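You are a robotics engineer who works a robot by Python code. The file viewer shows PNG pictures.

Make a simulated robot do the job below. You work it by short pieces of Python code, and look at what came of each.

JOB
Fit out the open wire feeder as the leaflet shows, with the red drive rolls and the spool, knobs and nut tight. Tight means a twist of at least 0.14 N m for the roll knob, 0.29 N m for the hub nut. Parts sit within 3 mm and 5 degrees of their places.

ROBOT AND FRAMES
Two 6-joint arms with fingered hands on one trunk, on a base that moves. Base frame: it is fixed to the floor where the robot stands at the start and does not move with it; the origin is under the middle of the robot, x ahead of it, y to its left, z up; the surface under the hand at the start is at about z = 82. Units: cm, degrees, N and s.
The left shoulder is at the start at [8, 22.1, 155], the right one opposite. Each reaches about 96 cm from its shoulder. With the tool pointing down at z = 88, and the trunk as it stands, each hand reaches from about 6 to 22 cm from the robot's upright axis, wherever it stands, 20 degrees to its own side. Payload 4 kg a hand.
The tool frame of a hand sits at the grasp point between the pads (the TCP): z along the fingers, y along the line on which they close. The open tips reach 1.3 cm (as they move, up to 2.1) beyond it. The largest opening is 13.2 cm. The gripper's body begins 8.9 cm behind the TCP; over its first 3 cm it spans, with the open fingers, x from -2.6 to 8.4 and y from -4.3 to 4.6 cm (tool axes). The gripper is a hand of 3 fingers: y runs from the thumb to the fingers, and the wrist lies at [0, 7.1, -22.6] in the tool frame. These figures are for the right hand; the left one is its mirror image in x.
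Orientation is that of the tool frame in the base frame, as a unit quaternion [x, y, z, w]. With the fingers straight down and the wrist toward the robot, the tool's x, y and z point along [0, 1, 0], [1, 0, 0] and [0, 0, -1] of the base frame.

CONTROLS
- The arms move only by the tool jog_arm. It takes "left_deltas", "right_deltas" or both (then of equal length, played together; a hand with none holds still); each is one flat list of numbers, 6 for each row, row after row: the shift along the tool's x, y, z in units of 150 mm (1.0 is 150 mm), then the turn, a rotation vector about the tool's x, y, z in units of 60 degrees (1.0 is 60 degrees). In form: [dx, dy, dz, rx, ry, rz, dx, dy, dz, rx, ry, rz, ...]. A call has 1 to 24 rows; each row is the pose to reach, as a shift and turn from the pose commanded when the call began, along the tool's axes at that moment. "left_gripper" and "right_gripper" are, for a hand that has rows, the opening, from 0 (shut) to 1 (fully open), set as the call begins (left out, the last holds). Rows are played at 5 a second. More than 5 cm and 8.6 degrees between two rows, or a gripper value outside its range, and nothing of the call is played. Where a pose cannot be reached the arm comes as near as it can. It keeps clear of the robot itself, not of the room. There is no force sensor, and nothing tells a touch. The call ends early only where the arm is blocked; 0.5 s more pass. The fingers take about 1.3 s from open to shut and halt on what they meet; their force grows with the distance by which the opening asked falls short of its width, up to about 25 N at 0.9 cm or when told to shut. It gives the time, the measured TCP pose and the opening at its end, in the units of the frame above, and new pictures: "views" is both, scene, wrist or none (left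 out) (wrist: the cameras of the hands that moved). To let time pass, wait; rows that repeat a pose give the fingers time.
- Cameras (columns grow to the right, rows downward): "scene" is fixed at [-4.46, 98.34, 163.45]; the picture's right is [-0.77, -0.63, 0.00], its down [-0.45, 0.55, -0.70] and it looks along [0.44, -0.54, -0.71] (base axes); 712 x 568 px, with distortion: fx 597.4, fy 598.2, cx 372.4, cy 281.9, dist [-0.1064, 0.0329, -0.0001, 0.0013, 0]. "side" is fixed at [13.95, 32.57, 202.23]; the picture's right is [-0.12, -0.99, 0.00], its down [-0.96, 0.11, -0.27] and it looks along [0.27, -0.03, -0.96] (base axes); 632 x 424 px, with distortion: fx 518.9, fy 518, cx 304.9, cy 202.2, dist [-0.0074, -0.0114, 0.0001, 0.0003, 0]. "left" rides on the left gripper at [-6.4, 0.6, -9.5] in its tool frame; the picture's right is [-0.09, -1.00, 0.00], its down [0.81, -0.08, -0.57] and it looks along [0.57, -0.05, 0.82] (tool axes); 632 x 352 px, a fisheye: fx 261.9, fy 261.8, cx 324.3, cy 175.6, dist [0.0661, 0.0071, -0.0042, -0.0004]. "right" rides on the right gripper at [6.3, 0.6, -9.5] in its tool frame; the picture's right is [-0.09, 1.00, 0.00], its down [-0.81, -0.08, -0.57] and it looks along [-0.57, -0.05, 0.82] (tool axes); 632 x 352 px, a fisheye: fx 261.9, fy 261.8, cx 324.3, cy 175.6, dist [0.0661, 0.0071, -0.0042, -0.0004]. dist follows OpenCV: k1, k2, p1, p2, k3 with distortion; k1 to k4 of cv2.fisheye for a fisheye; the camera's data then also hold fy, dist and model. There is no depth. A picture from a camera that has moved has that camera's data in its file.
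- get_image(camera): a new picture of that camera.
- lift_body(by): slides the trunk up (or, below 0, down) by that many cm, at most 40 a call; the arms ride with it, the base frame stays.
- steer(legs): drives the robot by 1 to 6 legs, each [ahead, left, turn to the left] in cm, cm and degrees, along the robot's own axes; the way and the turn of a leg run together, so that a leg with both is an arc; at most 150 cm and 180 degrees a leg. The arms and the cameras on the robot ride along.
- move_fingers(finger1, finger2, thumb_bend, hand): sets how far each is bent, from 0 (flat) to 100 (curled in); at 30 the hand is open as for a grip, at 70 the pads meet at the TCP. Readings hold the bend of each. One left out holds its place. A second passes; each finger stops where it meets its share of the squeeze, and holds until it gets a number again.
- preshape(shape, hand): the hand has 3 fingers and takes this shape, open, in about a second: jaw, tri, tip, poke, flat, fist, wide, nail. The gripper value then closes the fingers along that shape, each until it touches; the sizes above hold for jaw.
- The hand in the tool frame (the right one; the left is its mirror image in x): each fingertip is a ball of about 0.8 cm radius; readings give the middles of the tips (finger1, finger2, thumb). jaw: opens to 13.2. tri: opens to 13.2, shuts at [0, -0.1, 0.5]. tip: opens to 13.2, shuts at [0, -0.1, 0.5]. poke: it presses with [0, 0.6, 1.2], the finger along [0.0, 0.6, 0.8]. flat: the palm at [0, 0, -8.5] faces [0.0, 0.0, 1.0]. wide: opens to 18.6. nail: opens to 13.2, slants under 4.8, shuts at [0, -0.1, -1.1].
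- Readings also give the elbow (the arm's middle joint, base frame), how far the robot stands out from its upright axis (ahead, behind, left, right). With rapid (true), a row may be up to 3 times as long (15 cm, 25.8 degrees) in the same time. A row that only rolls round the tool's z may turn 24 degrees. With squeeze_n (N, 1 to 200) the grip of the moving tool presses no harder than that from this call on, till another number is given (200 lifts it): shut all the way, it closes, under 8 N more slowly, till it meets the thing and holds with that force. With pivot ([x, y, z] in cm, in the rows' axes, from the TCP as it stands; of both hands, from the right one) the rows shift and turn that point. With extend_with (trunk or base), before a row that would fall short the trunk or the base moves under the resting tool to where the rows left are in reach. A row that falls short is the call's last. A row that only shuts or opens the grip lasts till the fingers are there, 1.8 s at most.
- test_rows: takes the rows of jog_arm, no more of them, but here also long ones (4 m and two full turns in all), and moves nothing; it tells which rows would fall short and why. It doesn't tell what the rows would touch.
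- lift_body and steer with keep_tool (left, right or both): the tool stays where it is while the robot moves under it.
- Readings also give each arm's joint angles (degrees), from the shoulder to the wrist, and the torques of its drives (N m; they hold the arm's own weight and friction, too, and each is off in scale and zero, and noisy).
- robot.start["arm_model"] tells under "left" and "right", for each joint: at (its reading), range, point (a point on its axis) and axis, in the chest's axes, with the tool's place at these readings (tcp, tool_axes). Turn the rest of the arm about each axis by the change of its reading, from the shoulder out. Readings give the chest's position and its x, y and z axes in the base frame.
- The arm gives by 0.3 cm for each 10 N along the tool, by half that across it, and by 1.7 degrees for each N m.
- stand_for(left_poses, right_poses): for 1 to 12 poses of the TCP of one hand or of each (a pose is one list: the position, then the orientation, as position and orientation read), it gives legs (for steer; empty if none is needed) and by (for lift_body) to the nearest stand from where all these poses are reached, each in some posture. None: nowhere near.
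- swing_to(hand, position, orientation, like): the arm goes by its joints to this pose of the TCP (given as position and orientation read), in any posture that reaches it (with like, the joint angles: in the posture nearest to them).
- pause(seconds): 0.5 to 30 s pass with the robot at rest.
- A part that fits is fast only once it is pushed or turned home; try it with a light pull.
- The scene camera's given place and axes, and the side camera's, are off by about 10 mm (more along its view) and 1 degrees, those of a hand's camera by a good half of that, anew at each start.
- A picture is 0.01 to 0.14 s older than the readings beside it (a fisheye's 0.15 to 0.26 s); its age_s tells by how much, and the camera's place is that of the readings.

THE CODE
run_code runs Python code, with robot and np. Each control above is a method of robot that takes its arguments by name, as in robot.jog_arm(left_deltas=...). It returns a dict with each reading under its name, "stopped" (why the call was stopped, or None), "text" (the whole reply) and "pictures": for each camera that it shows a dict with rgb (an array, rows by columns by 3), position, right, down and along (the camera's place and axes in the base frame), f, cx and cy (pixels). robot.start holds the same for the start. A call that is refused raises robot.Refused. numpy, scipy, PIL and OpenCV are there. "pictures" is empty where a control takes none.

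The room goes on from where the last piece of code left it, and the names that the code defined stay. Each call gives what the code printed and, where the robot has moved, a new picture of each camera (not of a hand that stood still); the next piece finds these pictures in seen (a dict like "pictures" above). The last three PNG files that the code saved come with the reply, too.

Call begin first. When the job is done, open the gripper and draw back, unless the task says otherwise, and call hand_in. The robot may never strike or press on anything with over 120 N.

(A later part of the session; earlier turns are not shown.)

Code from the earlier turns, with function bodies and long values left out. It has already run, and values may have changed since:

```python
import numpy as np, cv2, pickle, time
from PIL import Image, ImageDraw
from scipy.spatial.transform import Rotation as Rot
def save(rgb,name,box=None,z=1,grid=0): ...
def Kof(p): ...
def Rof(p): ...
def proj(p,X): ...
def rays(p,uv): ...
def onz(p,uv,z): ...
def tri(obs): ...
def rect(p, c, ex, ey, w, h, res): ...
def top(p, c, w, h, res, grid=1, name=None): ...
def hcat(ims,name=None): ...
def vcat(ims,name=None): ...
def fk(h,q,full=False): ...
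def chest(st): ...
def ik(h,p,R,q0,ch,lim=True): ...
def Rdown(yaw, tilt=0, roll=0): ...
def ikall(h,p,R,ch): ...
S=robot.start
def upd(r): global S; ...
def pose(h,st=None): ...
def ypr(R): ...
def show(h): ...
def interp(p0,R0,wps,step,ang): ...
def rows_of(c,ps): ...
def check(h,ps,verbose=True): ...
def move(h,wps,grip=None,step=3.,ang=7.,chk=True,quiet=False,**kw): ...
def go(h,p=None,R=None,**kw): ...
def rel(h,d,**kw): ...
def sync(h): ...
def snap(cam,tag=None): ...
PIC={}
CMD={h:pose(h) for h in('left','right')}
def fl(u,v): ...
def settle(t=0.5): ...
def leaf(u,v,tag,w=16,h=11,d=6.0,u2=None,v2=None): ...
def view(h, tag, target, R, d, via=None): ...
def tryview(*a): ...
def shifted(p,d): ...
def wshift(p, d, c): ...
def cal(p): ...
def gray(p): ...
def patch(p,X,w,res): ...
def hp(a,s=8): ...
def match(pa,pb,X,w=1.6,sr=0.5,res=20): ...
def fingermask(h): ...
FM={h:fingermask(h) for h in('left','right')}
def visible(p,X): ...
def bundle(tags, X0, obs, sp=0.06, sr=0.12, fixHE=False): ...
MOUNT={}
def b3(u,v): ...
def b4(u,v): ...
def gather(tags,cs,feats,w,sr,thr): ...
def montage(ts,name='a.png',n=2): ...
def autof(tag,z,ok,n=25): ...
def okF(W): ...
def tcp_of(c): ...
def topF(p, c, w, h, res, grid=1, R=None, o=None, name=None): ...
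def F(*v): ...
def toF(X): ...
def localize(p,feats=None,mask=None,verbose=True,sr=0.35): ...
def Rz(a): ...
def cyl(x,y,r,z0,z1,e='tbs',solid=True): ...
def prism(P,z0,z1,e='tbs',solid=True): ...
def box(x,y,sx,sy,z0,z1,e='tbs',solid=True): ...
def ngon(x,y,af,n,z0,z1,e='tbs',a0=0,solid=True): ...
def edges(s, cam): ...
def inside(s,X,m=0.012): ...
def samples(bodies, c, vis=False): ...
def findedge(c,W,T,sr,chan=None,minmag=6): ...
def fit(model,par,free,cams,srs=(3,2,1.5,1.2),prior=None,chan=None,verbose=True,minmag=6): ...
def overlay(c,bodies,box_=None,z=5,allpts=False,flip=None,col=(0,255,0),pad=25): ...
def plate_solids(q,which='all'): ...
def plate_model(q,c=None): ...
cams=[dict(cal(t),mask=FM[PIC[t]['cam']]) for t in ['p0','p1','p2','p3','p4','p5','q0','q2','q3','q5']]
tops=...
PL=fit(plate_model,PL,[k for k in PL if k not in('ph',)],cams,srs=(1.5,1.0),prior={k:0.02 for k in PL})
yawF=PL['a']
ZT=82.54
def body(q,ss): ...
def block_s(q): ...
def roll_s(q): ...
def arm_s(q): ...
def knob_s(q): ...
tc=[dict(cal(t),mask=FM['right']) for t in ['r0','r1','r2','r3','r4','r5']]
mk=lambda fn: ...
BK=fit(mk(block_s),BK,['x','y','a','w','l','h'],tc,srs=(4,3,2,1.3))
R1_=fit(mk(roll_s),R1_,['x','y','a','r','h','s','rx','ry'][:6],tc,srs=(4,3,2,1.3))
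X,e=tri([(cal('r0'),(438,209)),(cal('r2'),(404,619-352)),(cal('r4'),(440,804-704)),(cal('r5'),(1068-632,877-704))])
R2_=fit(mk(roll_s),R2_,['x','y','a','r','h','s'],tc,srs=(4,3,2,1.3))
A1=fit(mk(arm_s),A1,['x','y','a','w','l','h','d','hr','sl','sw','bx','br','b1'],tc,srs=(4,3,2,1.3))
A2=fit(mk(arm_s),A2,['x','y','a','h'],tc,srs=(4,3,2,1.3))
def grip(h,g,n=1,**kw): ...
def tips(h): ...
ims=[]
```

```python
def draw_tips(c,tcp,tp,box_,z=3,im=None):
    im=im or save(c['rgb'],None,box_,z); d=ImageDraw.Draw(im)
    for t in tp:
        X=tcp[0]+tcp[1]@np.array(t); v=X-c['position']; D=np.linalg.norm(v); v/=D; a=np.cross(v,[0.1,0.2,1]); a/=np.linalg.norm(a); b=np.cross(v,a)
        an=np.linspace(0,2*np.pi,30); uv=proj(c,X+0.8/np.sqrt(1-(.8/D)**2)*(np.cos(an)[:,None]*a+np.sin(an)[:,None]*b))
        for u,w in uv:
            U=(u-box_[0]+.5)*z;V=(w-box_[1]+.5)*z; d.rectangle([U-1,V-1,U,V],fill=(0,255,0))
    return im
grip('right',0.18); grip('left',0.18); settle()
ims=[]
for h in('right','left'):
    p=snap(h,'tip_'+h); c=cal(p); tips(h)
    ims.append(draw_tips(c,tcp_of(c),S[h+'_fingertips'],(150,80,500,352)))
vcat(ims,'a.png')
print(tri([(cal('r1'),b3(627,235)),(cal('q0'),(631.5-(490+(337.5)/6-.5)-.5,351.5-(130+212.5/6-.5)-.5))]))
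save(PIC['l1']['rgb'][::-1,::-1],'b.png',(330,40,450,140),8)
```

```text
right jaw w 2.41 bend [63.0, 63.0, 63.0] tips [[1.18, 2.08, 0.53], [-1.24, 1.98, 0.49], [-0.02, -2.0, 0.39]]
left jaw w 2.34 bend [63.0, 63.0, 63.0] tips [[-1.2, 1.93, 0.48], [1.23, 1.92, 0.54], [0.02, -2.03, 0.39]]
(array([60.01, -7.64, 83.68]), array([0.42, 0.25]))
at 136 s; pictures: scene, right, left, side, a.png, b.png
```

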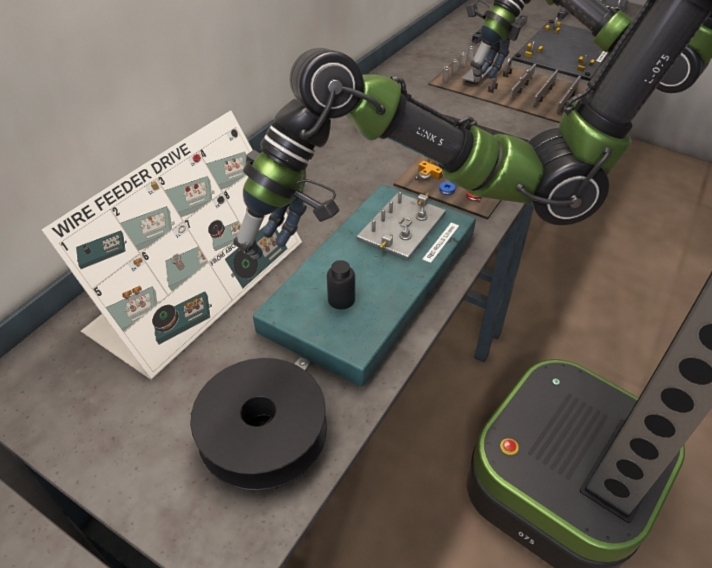

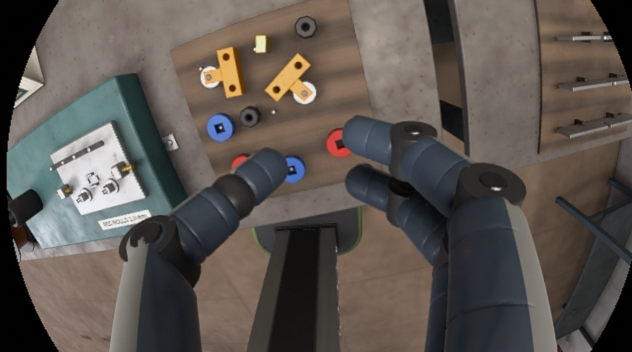

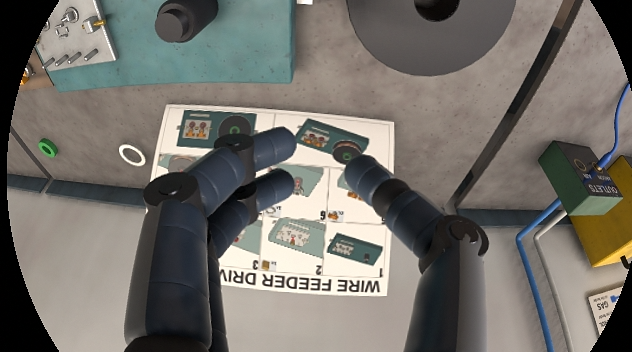

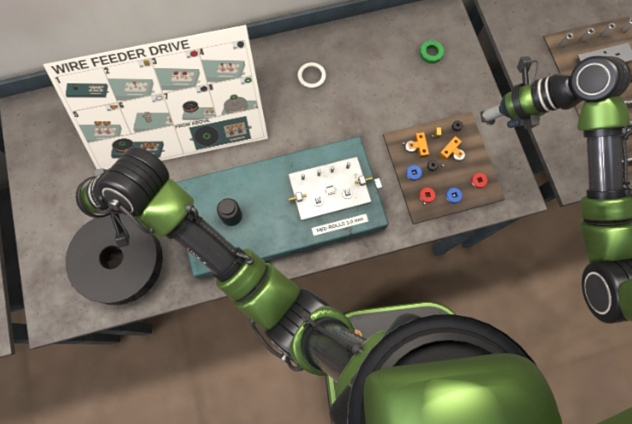

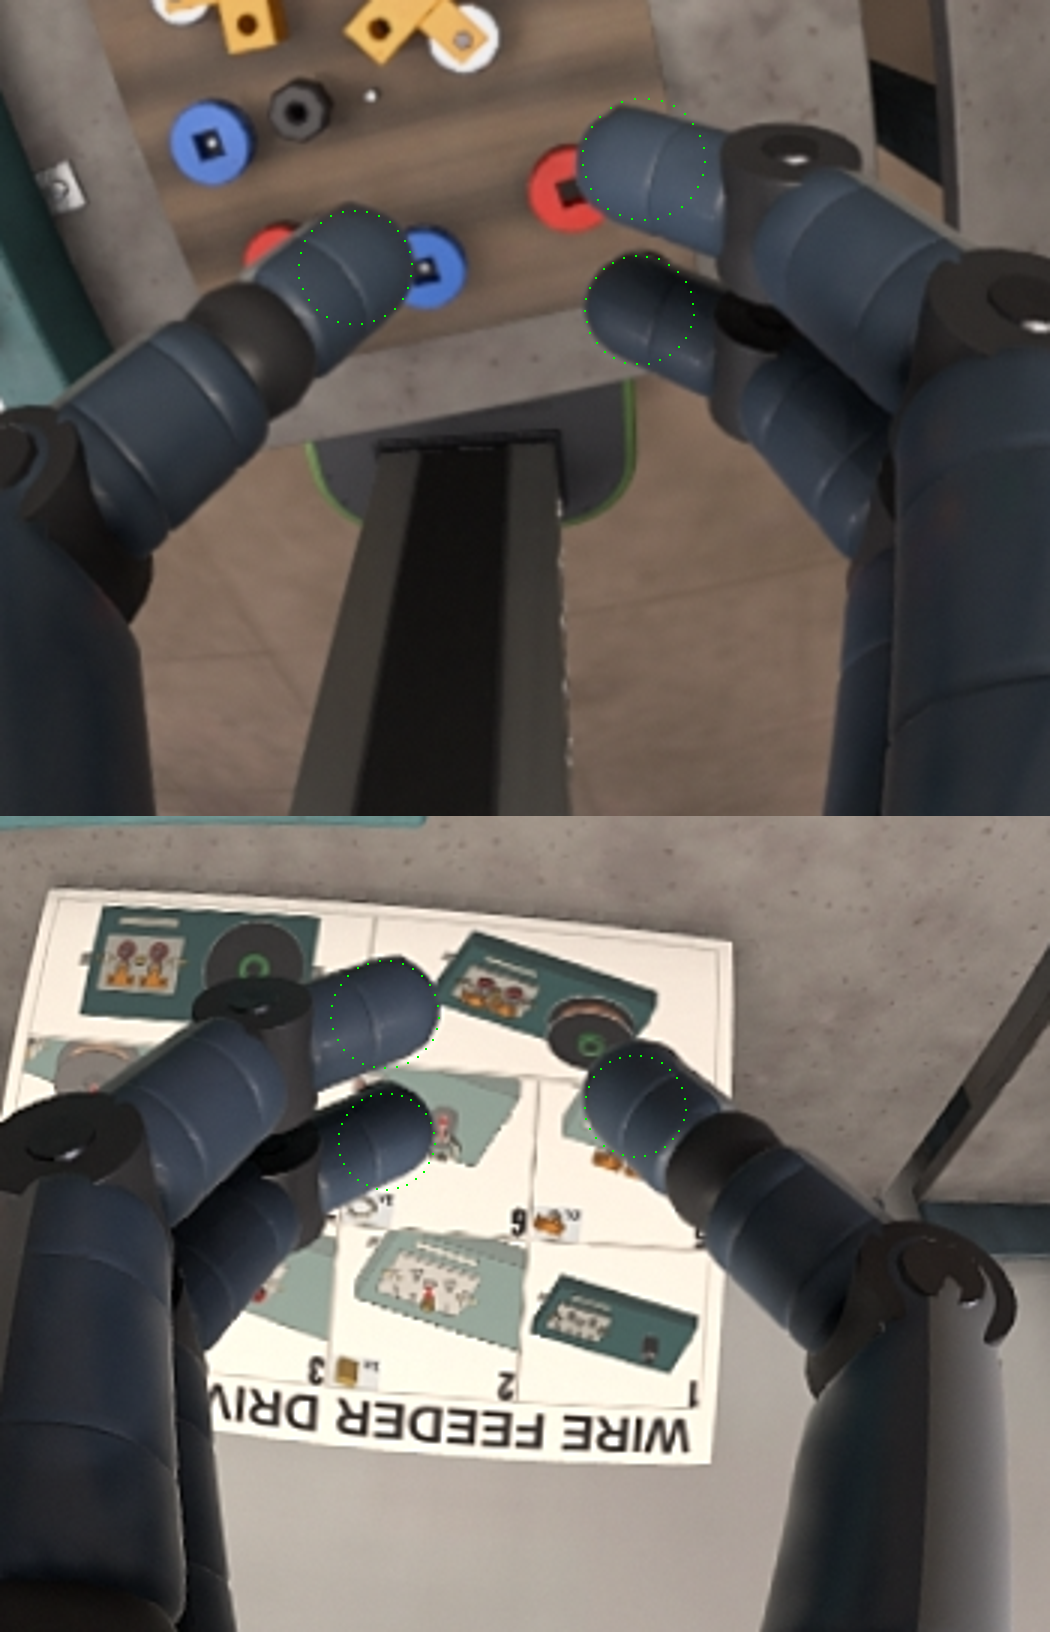

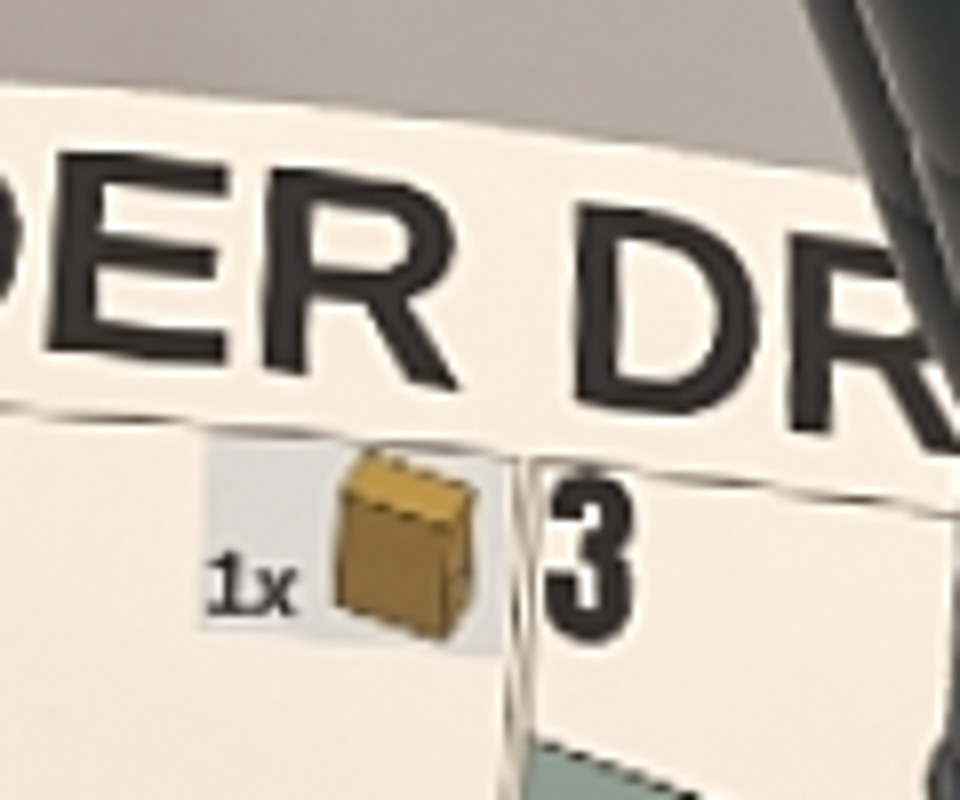

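```python
c=cal('tip_right'); tp,tR=tcp_of(c)
def ontool(c,uv,x):
    tp,tR=tcp_of(c); o=tR.T@(c['position']-tp); d=tR.T@rays(c,uv)[0]; return o+d*(x-o[0])/d[0]
print('w2.4 joints',ontool(c,(414.5,132),2.0),ontool(c,(492,180),2.2),ontool(c,(150,232),1.0))
print('open joints',ontool(cal('r0'),(510,132),2.0),ontool(cal('r0'),(542,193),2.2),ontool(cal('r0'),(114,243),1.0))
go('right',[48,-38,112],Rdown(-110,0,15))
yb=BK['a']-180
move('left',[([50,35,110],Rdown(-100,0,10)),([56,5,102],Rdown(yb,0,0)),([BK['x'],BK['y'],90],Rdown(yb))],grip=0.17)
settle(); show('left'); tips('left')
def look(h,tag=None,feats=None):
    p=snap(h,tag or 'last_'+h); p['cmd']=CMD[h]; c=localize(p,feats); t=tcp_of(c)
    print('  true tcp',t[0],ypr(t[1]),'true-cmd',t[0]-CMD[h][0]); return c
cT=[(cal(t),t) for t in ['r1','r2']]
def okT(W): return (W[:,0]>38)&(W[:,0]<75)&(W[:,1]<8)&(W[:,1]>-20)
c=look('left')
overlay(c,mk(block_s)(BK)+mk(arm_s)(A1)+mk(arm_s)(A2),z=4).save('a.png')
```

```text
w2.4 joints [ 2.    3.48 -1.35] [ 2.2   4.46 -4.44] [ 1.   -4.76 -4.14]
open joints [ 2.    6.91 -1.72] [ 2.2   5.49 -5.11] [ 1.   -5.98 -4.61]
right t138.5 p [ 48.08 -38.27 111.88] ypr [-109.93    0.28   14.88] w 2.39 | meas-cmd [ 0.08 -0.27 -0.12] [0.31 0.02 0.07] q [33.3, 5.7, 0.0, 117.6, 46.4, -111.5, 93.8]
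IK trouble row 25 of 27 [60.3  -5.89 91.71] [-97.89   0.     0.  ] [-33.91  50.45   0.    12.11 -35.45 -80.91 -52.29] err 1.65
Traceback (most recent call last):
  File "code22", line 8, in <module>
    move('left',[([50,35,110],Rdown(-100,0,10)),([56,5,102],Rdown(yb,0,0)),([BK['x'],BK['y'],90],Rdown(yb))],grip=0.17)
    ~~~~^^^^^^^^^^^^^^^^^^^^^^^^^^^^^^^^^^^^^^^^^^^^^^^^^^^^^^^^^^^^^^^^^^^^^^^^^^^^^^^^^^^^^^^^^^^^^^^^^^^^^^^^^^^^^^^
RuntimeError: ik
at 139 s; pictures: scene, right, side
```

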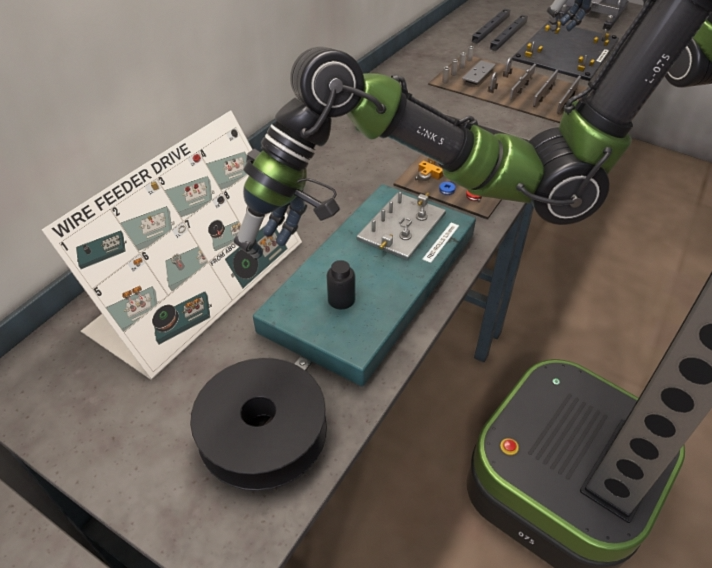

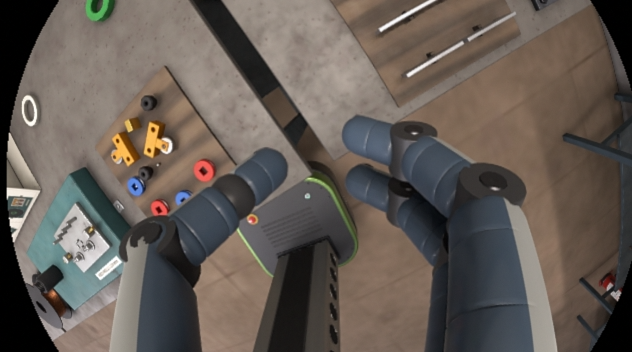

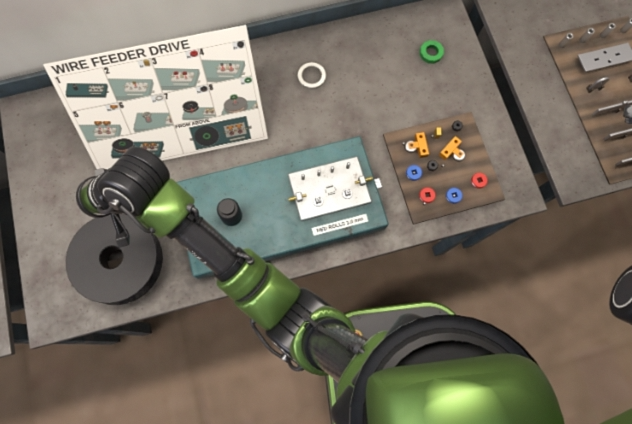

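```python
def reach(h,p,R,dzs=(0,-5,-10,-15,-20)):
    ch=chest(S); out=[]
    for dz in dzs:
        qs=[q for q in ikall(h,p,R,(ch[0]+[0,0,dz],ch[1])) if q[5]<0]
        out.append('%d:%s'%(dz,np.round(qs[0][[0,1,3,4,5,6]]).astype(int).tolist() if qs else '-'))
    print(h,np.round(p,1),ypr(R)[0].round(),' '.join(out))
reach('left',[61,-7.7,85],Rdown(yb))
reach('left',F(-.67,0,2.4),Rdown(yawF-180))
reach('left',F(-.67,0,6),Rdown(yawF-180))
reach('right',[61,-7.7,85],Rdown(yb))
reach('right',F(-.67,0,2.4),Rdown(yawF-180))
reach('left',[58.4,-3.3,84.5],Rdown(-177.8))
reach('left',F(3.62,3.5,2.2),Rdown(yawF-90))
reach('right',[56.8,-10.1,84.5],Rdown(-49.2))
reach('right',F(3.62,-3.5,2.2),Rdown(yawF-90))
print(S['trunk travel left (down, up)'],S['chest position'])
```

```text
left [61.  -7.7 85. ] -98.0 0:- -5:- -10:- -15:[-35, 52, 24, -35, -95, -60] -20:[-35, 46, 42, -36, -106, -68]
left [48.1 21.  90.5] -171.0 0:[-4, -7, 96, -10, -50, -164] -5:[-4, -7, 104, -9, -58, -166] -10:[-4, -7, 112, -8, -67, -167] -15:[-4, -5, 119, -8, -75, -169] -20:[-4, -2, 125, -8, -84, -170]
left [48.1 21.  94.1] -171.0 0:[-4, -7, 102, -9, -56, -165] -5:[-4, -7, 110, -9, -64, -167] -10:[-4, -5, 117, -8, -73, -168] -15:[-4, -3, 123, -8, -81, -169] -20:[-4, 1, 128, -8, -90, -171]
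right [61.  -7.7 85. ] -98.0 0:[-8, 33, 31, 45, -61, 84] -5:[-8, 26, 52, 41, -71, 95] -10:[-8, 24, 64, 39, -78, 101] -15:[-8, 23, 73, 38, -85, 107] -20:[-8, 24, 81, 38, -91, 112]
right [48.1 21.  90.5] -171.0 0:[-52, 28, 50, -34, -52, -122] -5:[-52, 26, 62, -30, -60, -128] -10:[-52, 25, 72, -28, -68, -133] -15:[-52, 26, 79, -27, -75, -137] -20:[-52, 27, 85, -26, -82, -140]
left [58.4 -3.3 84.5] -178.0 0:[-30, 27, 41, -34, -38, -126] -5:[-30, 22, 58, -28, -48, -135] -10:[-30, 20, 69, -24, -57, -140] -15:[-30, 20, 78, -22, -65, -144] -20:[-30, 20, 85, -21, -72, -147]
left [51.8 25.  90.3] -81.0 0:[-5, 12, 74, -39, -95, -77] -5:[-5, 11, 83, -40, -102, -82] -10:[-5, 11, 91, -41, -108, -88] -15:[-5, 13, 98, -43, -114, -94] -20:-
right [ 56.8 -10.1  84.5] -49.0 0:- -5:[-7, 30, 45, 33, -98, 54] -10:[-7, 27, 59, 34, -107, 60] -15:[-7, 26, 69, 36, -115, 66] -20:-
right [52.9 18.1 90.3] -81.0 0:[-36, 38, 33, 43, -58, 98] -5:[-36, 33, 50, 38, -68, 107] -10:[-36, 31, 62, 36, -75, 113] -15:[-36, 31, 70, 35, -82, 118] -20:[-36, 32, 76, 35, -88, 123]
[-80.3, 3.7] [0.29, -0.03, 155.07]
at 139 s; pictures: none, as the robot has not moved
```

```python
move('left',[([50,35,112],Rdown(-100,0,10)),([56,3,112],Rdown(yb,0,0))],grip=0.17)
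def lift(by):
    a={h:pose(h) for h in CMD}; z0=S['chest position'][2]
    r=upd(robot.lift_body(by=by)); settle(); print(r['stopped'],S['chest position'],S['trunk travel left (down, up)'])
    for h in CMD:
        CMD[h]=(CMD[h][0]+[0,0,by],CMD[h][1]); show(h)
lift(-15)
go('left',[BK['x'],BK['y'],90],Rdown(yb))
settle(); show('left'); tips('left')
def look(h,tag=None,feats=None):
    p=snap(h,tag or 'last_'+h); p['cmd']=CMD[h]; c=localize(p,feats); t=tcp_of(c)
    print('  true tcp',t[0],ypr(t[1]),'true-cmd',t[0]-CMD[h][0]); return c
c=look('left')
overlay(c,mk(block_s)(BK)+mk(arm_s)(A1)+mk(arm_s)(A2),z=4).save('a.png')
```

```text
IK trouble row 15 of 20 [ 53.82  14.64 112.  ] [-98.66  -0.04   3.64] [ -17.89   16.35    0.    104.12  -45.33 -115.   -101.91] err 0.37
Traceback (most recent call last):
  File "code24", line 1, in <module>
    move('left',[([50,35,112],Rdown(-100,0,10)),([56,3,112],Rdown(yb,0,0))],grip=0.17)
    ~~~~^^^^^^^^^^^^^^^^^^^^^^^^^^^^^^^^^^^^^^^^^^^^^^^^^^^^^^^^^^^^^^^^^^^^^^^^^^^^^^
RuntimeError: ik
at 139 s; pictures: none, as the robot has not moved
```

```python
move('left',[([50,35,112],Rdown(-100,0,15)),([58,-3,110],Rdown(yb,0,15))],grip=0.17)
def lift(by):
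    r=upd(robot.lift_body(by=by)); settle(); print(r['stopped'],S['chest position'],S['trunk travel left (down, up)'])
    for h in CMD:
        CMD[h]=(CMD[h][0]+[0,0,by],CMD[h][1]); show(h)
lift(-15)
go('left',[BK['x'],BK['y'],89],Rdown(yb))
settle(); show('left'); tips('left')
def look(h,tag=None,feats=None):
    p=snap(h,tag or 'last_'+h); p['cmd']=CMD[h]; c=localize(p,feats); t=tcp_of(c)
    print('  true tcp',t[0],ypr(t[1]),'true-cmd',t[0]-CMD[h][0]); return c
c=look('left')
overlay(c,mk(block_s)(BK)+mk(arm_s)(A1)+mk(arm_s)(A2),z=4).save('a.png')
```

```text
left t144.0 p [ 58.12  -3.04 110.1 ] ypr [-97.95   0.22  14.73] w 2.34 | meas-cmd [ 0.12 -0.04  0.1 ] [ 0.25  0.23 -0.07] q [-36.0, 26.1, 0.0, 85.3, -46.0, -112.9, -74.7]
None [0.28, -0.11, 140.05] [-65.3, 18.7]
left t146.8 p [58.08 -2.79 95.07] ypr [-97.84   0.2   14.73] w 2.34 | meas-cmd [0.08 0.21 0.07] [0.24 0.23 0.05] q [-35.8, 26.1, 0.0, 85.3, -46.0, -112.8, -74.8]
right t146.8 p [ 48.11 -38.4   96.86] ypr [-109.97    0.17   14.91] w 2.39 | meas-cmd [ 0.11 -0.4  -0.14] [0.19 0.02 0.03] q [33.1, 5.7, 0.0, 117.7, 46.3, -111.5, 93.9]
left t147.9 p [61.02 -7.42 89.19] ypr [-98.02   0.12   0.11] w 2.34 | meas-cmd [0.   0.29 0.19] [ 0.11 -0.12 -0.14] q [-35.2, 45.0, 0.0, 44.0, -36.6, -106.2, -67.8]
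left t148.4 p [61.06 -7.44 89.15] ypr [-98.02   0.01   0.11] w 2.34 | meas-cmd [0.04 0.27 0.15] [-0.01 -0.11 -0.14] q [-35.2, 45.0, 0.0, 44.0, -36.6, -106.1, -67.8]
left jaw w 2.34 bend [63.0, 63.0, 63.0] tips [[-1.2, 1.93, 0.48], [1.23, 1.92, 0.54], [0.02, -2.03, 0.39]]
loc n 7 med 0.07 corr [ 0.04  0.11  0.02  0.05 -0.01  0.06]
  true tcp [61.12 -7.5  89.16] [-97.94  -0.01  -0.05] true-cmd [0.1  0.21 0.16]
at 148 s; pictures: scene, right, left, side, a.png
```

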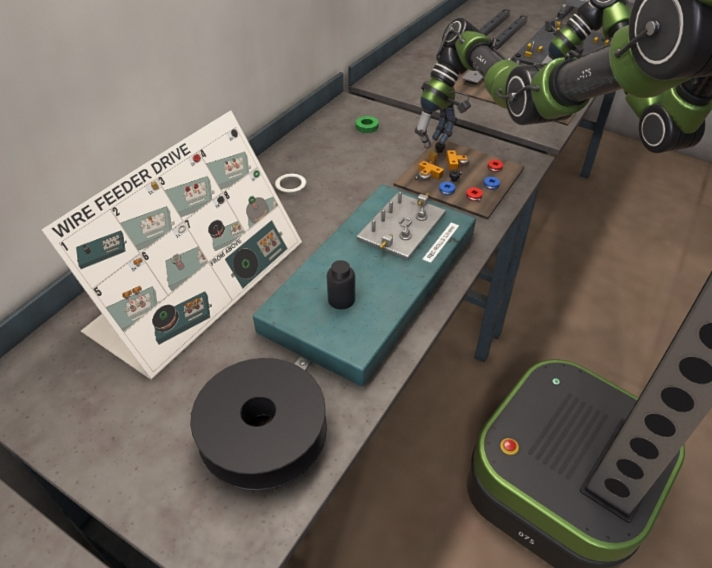

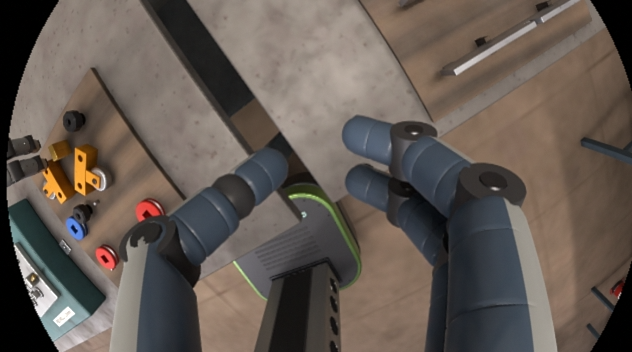

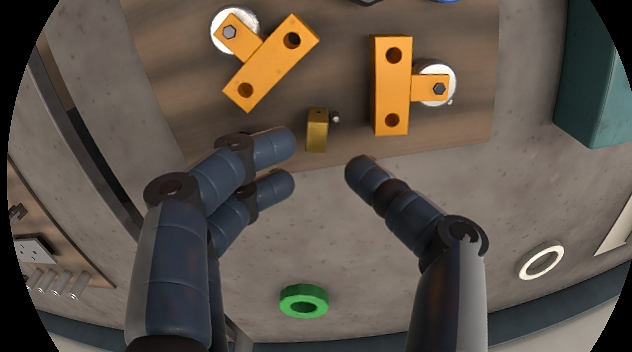

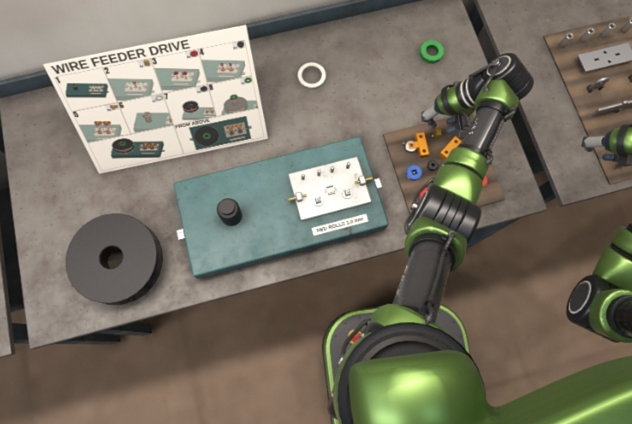

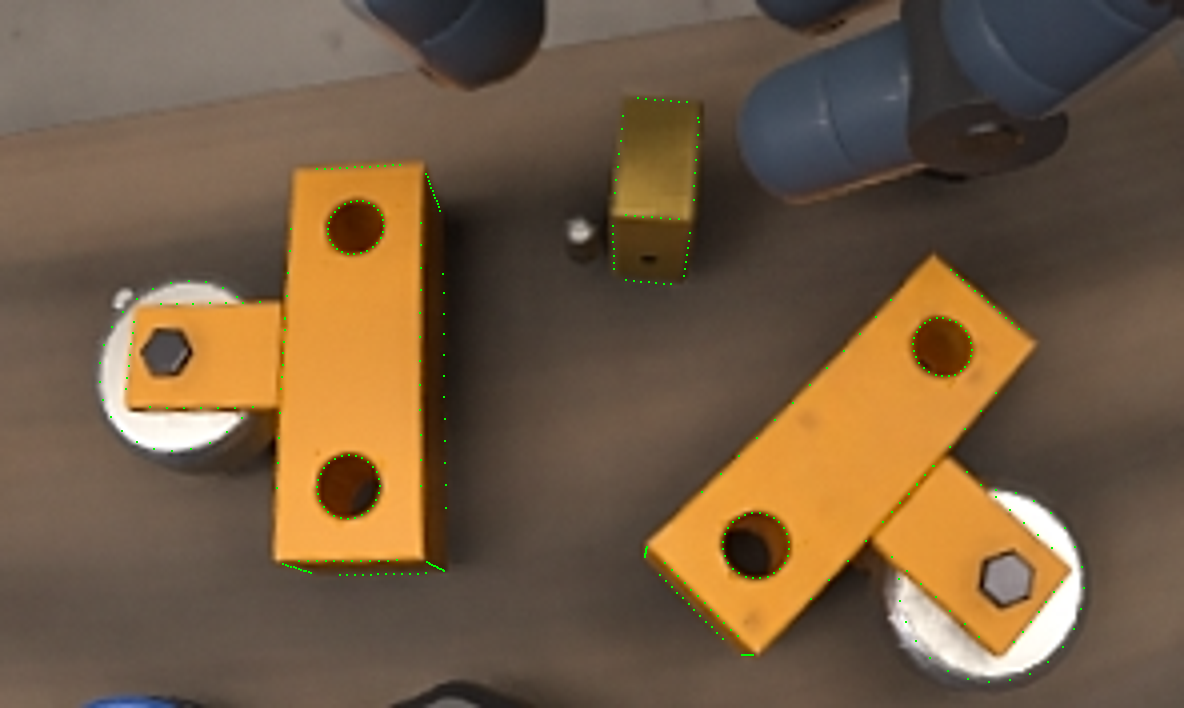

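```python
OFF={h:(np.zeros(3),np.eye(3)) for h in CMD}
def look(h,tag=None,feats=None,setoff=True):
    p=snap(h,tag or 'last_'+h); p['cmd']=CMD[h]; c=localize(p,feats); t=tcp_of(c)
    if setoff: OFF[h]=(t[0]-CMD[h][0],t[1]@CMD[h][1].T)
    print('  true tcp',t[0],ypr(t[1]),'true-cmd',t[0]-CMD[h][0]); return c
def got(h,p,R,**kw): return go(h,np.array(p,float)-OFF[h][0],OFF[h][1].T@R,**kw)
c=look('left')
BK=fit(mk(block_s),BK,['x','y','a','w','l','h'],tc+[c],srs=(1.5,1.2))
yb=BK['a']-180
got('left',[BK['x'],BK['y'],86.5],Rdown(yb),step=1.0); settle(); c=look('left')
got('left',[BK['x'],BK['y'],85.05],Rdown(yb),step=0.6); settle(); c=look('left')
overlay(c,mk(block_s)(BK),(200,80,450,260),z=4).save('a.png')
```

```text
loc n 7 med 0.07 corr [ 0.04  0.1   0.02  0.05 -0.01  0.05]
  true tcp [61.12 -7.5  89.16] [-97.95  -0.    -0.05] true-cmd [0.1  0.2  0.16]
fit n 376 med 0.18 x=61.018(0.004) y=-7.707(0.004) a=81.850(0.370) w=1.132(0.007) l=1.910(0.008) h=2.710(0.013)
left t149.6 p [61.01 -7.89 86.51] ypr [-98.02   0.01   0.11] w 2.34 | meas-cmd [0.09 0.02 0.17] [-0.   -0.06  0.06] q [-35.5, 47.1, 0.0, 35.6, -35.6, -101.3, -63.8]
loc n 7 med 0.05 corr [0.11 0.09 0.06 0.02 0.02 0.06]
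  true tcp [61.07 -7.89 86.56] [-97.98  -0.03   0.05] true-cmd [0.15 0.02 0.22]
left t152.1 p [60.8  -7.55 84.96] ypr [-98.02   0.01   0.11] w 2.34 | meas-cmd [-0.06  0.17  0.13] [-0.04 -0.11  0.23] q [-35.3, 47.6, 0.0, 32.0, -35.3, -98.6, -62.1]
loc n 7 med 0.08 corr [ 0.16  0.03  0.06 -0.03  0.04  0.08]
  true tcp [60.95 -7.51 84.99] [-97.95   0.04  -0.03] true-cmd [0.08 0.21 0.16]
at 153 s; pictures: scene, left, side, a.png
```

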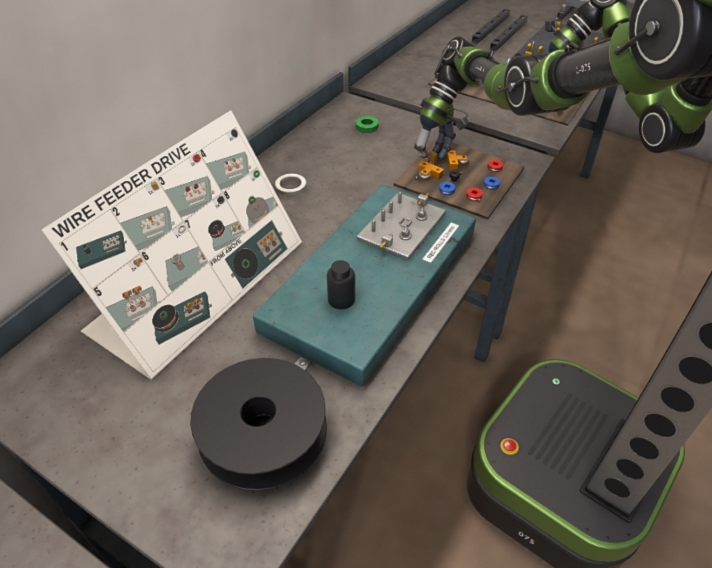

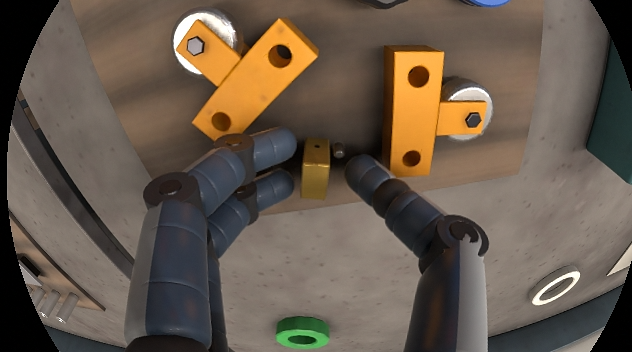

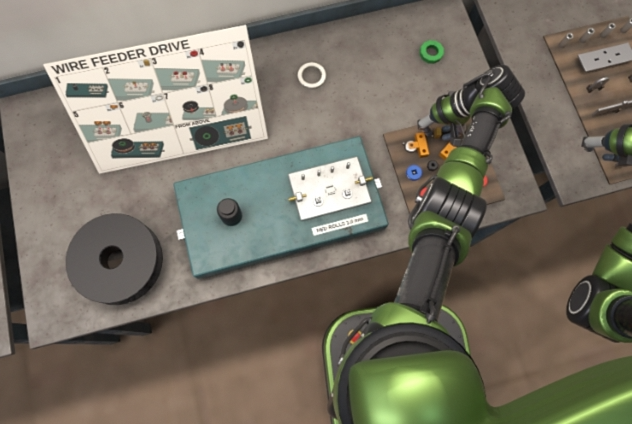

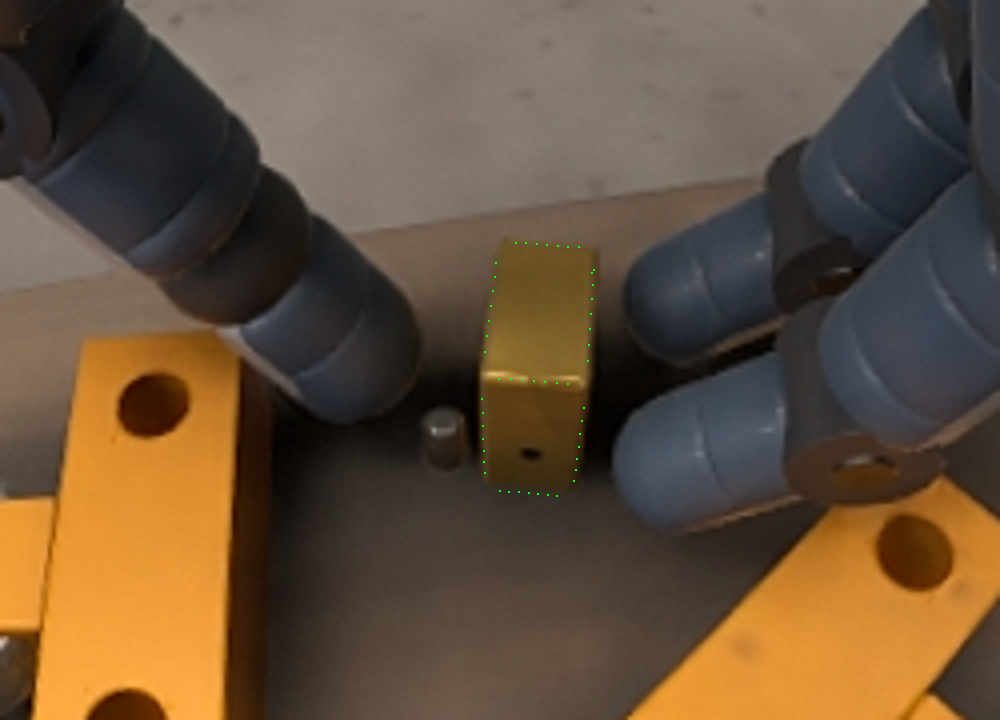

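```python
def true(h): return tcp_of(cal('last_'+h))
def servo(h,p,R,tol=0.04,n=6,gain=0.7,feats=None,verbose=True,ztol=0.1):
    p=np.array(p,float)
    for i in range(n+1):
        pc=snap(h,'last_'+h); pc['cmd']=CMD[h]; c=localize(pc,feats,verbose=False); t=tcp_of(c)
        e=p-t[0]; er=Rot.from_matrix(R@t[1].T).as_rotvec()
        if verbose: print('  servo',i,e,np.degrees(er))
        if (np.hypot(e[0],e[1])<tol and abs(e[2])<ztol and np.degrees(np.linalg.norm(er))<0.5) or i==n: break
        go(h,CMD[h][0]+gain*e,Rot.from_rotvec(gain*er).as_matrix()@CMD[h][1],quiet=True,step=1.0); settle()
    OFF[h]=(t[0]-CMD[h][0],t[1]@CMD[h][1].T)
    return c
c=servo('left',[BK['x'],BK['y'],85.05],Rdown(yb),tol=0.06)
grip('left',0.0,n=1,squeeze_n=7); settle(1.0); tips('left'); c=look('left')
BK2=fit(mk(block_s),BK,['x','y','a'],[c],srs=(3,2,1.2))
overlay(c,mk(block_s)(BK2),(200,80,450,260),z=4).save('a.png')
```

```text
servo 0 [ 0.07 -0.19  0.06] [-0.04 -0.02 -0.2 ]
  servo 1 [ 0.07 -0.01  0.11] [-0.01 -0.02  0.33]
  servo 2 [ 0.04 -0.04 -0.07] [-0.06 -0.08  0.31]
left jaw w 0.97 bend [68.0, 68.0, 67.0] tips [[-1.18, 1.18, 0.48], [1.22, 1.19, 0.48], [0.01, -1.32, 0.27]]
loc n 7 med 0.10 corr [ 0.07  0.    0.1  -0.03  0.02  0.14]
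  true tcp [61.   -7.67 85.13] [-98.48   0.05  -0.08] true-cmd [0.04 0.2  0.18]
fit n 48 med 0.36 x=61.144(0.013) y=-7.717(0.011) a=77.845(0.722)
at 157 s; pictures: scene, left, side, a.png
```

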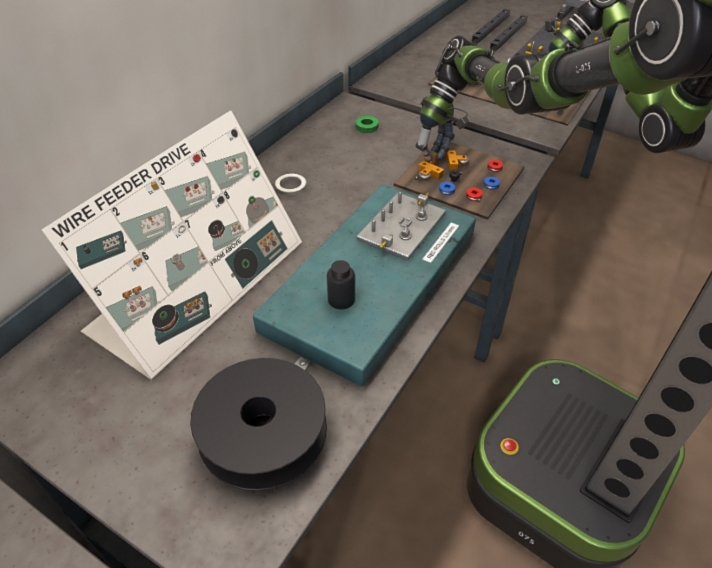

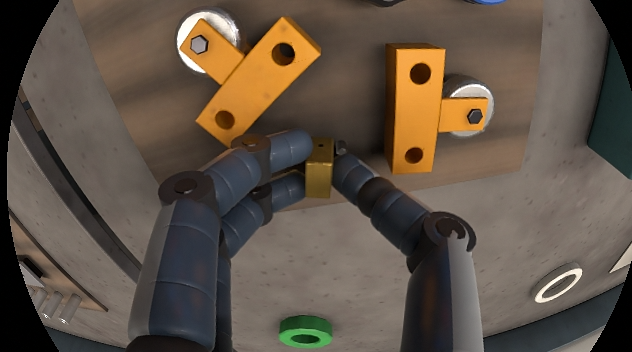

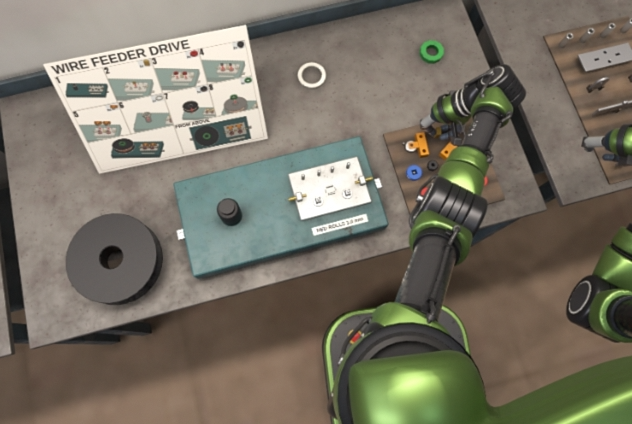

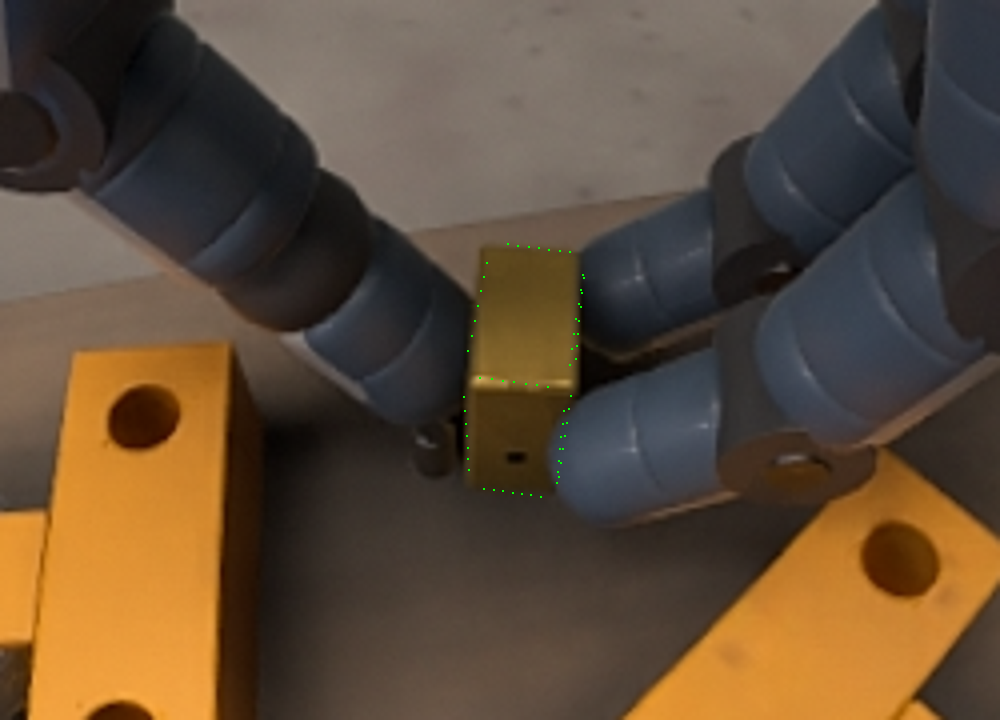

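```python
rel('left',[0,0,3],step=0.8); tips('left')
move('left',[([60,-6,97],Rdown(yb,0,5)),(F(-.67,0,9),Rdown(yawF-180))]); settle(); tips('left')
c=look('left')
def viewpose(h,T,az,el,d,spin=0):
    # camera looks along azimuth az, el degrees downward; picture's long side level
    al=np.array([np.cos(np.radians(az))*np.cos(np.radians(el)),np.sin(np.radians(az))*np.cos(np.radians(el)),-np.sin(np.radians(el))])
    R=Rdown(az+90,0,-(55-el)) if h=='right' else Rdown(az-90,0,55-el)
    R=Rot.from_rotvec(al*np.radians(spin)).as_matrix()@R
    return np.array(T)-al*d,R
for az in(30,45,60,90,120,150):
    for el in(25,):
        p,R=viewpose('right',F(-.67,0,2),az,el,11); print(az,R@MOUNT['right'][1][:,2],end=''); reach('right',p,R,(0,))
save(c['rgb'][::-1,::-1],'a.png',(180,60,450,300),4)
```

```text
left t158.6 p [60.79 -7.63 87.96] ypr [-98.02   0.11  -0.12] w 0.97 | meas-cmd [-0.17  0.24  0.01] [0.13 0.14 0.14] q [-35.3, 45.4, 0.0, 41.2, -36.2, -104.4, -66.3]
left jaw w 0.97 bend [68.0, 68.0, 67.0] tips [[-1.18, 1.18, 0.48], [1.22, 1.19, 0.48], [0.01, -1.32, 0.27]]
IK trouble row 3 of 15 [60. -6. 97.] [-98.15   0.     5.  ] [ -35.03   38.48    0.     68.07  -42.09 -115.    -77.62] err 0.53
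Traceback (most recent call last):
  File "code28", line 2, in <module>
    move('left',[([60,-6,97],Rdown(yb,0,5)),(F(-.67,0,9),Rdown(yawF-180))]); settle(); tips('left')
    ~~~~^^^^^^^^^^^^^^^^^^^^^^^^^^^^^^^^^^^^^^^^^^^^^^^^^^^^^^^^^^^^^^^^^^^
RuntimeError: ik
at 159 s; pictures: scene, left, side
```

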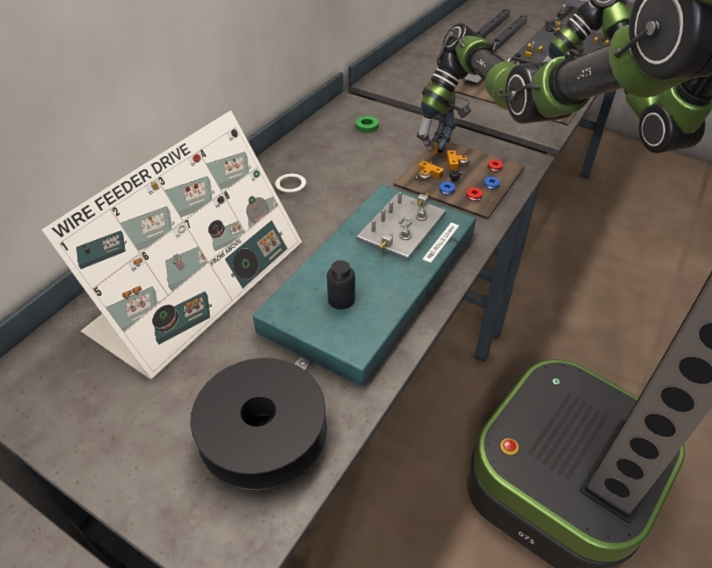

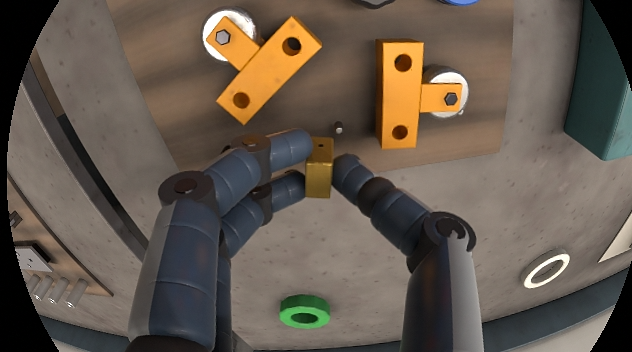

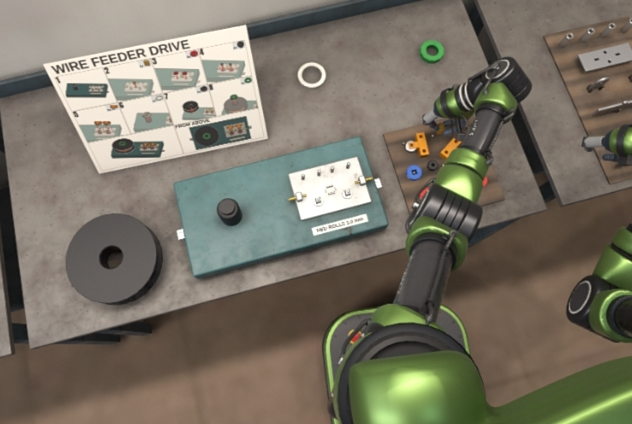

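```python
move('left',[([60.5,-7,91],Rdown(-110)),([58,-2,96],Rdown(-140)),(F(-.67,0,8),Rdown(yawF-180))]); settle(); tips('left')
c=look('left')
def viewpose(h,T,az,el,d,spin=0):
    al=np.array([np.cos(np.radians(az))*np.cos(np.radians(el)),np.sin(np.radians(az))*np.cos(np.radians(el)),-np.sin(np.radians(el))])
    R=Rdown(az+90,0,-(55-el)) if h=='right' else Rdown(az-90,0,55-el)
    R=Rot.from_rotvec(al*np.radians(spin)).as_matrix()@R
    return np.array(T)-al*d,R
for az in(30,45,60,90,120,150):
    for el in(25,):
        p,R=viewpose('right',F(-.67,0,2),az,el,11); print(az,R@MOUNT['right'][1][:,2],end=''); reach('right',p,R,(0,))
save(c['rgb'][::-1,::-1],'a.png',(180,60,450,300),4)
```

```text
left t162.3 p [47.98 21.29 96.48] ypr [-171.4    -0.07   -0.09] w 0.97 | meas-cmd [-0.15  0.34  0.39] [0.07 0.09 0.06] q [-3.1, -1.5, 0.0, 126.7, -7.4, -85.8, -170.5]
left jaw w 0.97 bend [68.0, 68.0, 67.0] tips [[-1.18, 1.18, 0.48], [1.22, 1.19, 0.48], [0.01, -1.32, 0.27]]
loc n 31 med 0.09 corr [-0.02  0.01  0.02  0.01  0.05 -0.07]
  true tcp [48.05 21.32 96.47] [-171.53   -0.27   -0.07] true-cmd [-0.08  0.37  0.38]
30 [ 0.81  0.41 -0.42]right [39.5 16.  94.7] 120.0 0:[-64, 10, 104, -52, -108, -64]
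45 [ 0.68  0.6  -0.42]right [41.1 13.9 94.7] 135.0 0:[-58, 4, 111, -46, -95, -78]
60 [ 0.5   0.76 -0.42]right [43.1 12.3 94.7] 150.0 0:[-50, 1, 115, -35, -82, -95]
90 [ 0.05  0.9  -0.42]right [48.1 11.  94.7] -180.0 0:[-33, 5, 110, -2, -67, -136]
120 [-0.41  0.81 -0.42]right [53.1 12.3 94.7] -150.0 0:-
150 [-0.76  0.5  -0.42]right [56.8 16.  94.7] -120.0 0:[-26, 40, 57, 44, -77, 154]
at 163 s; pictures: scene, left, side, a.png
```

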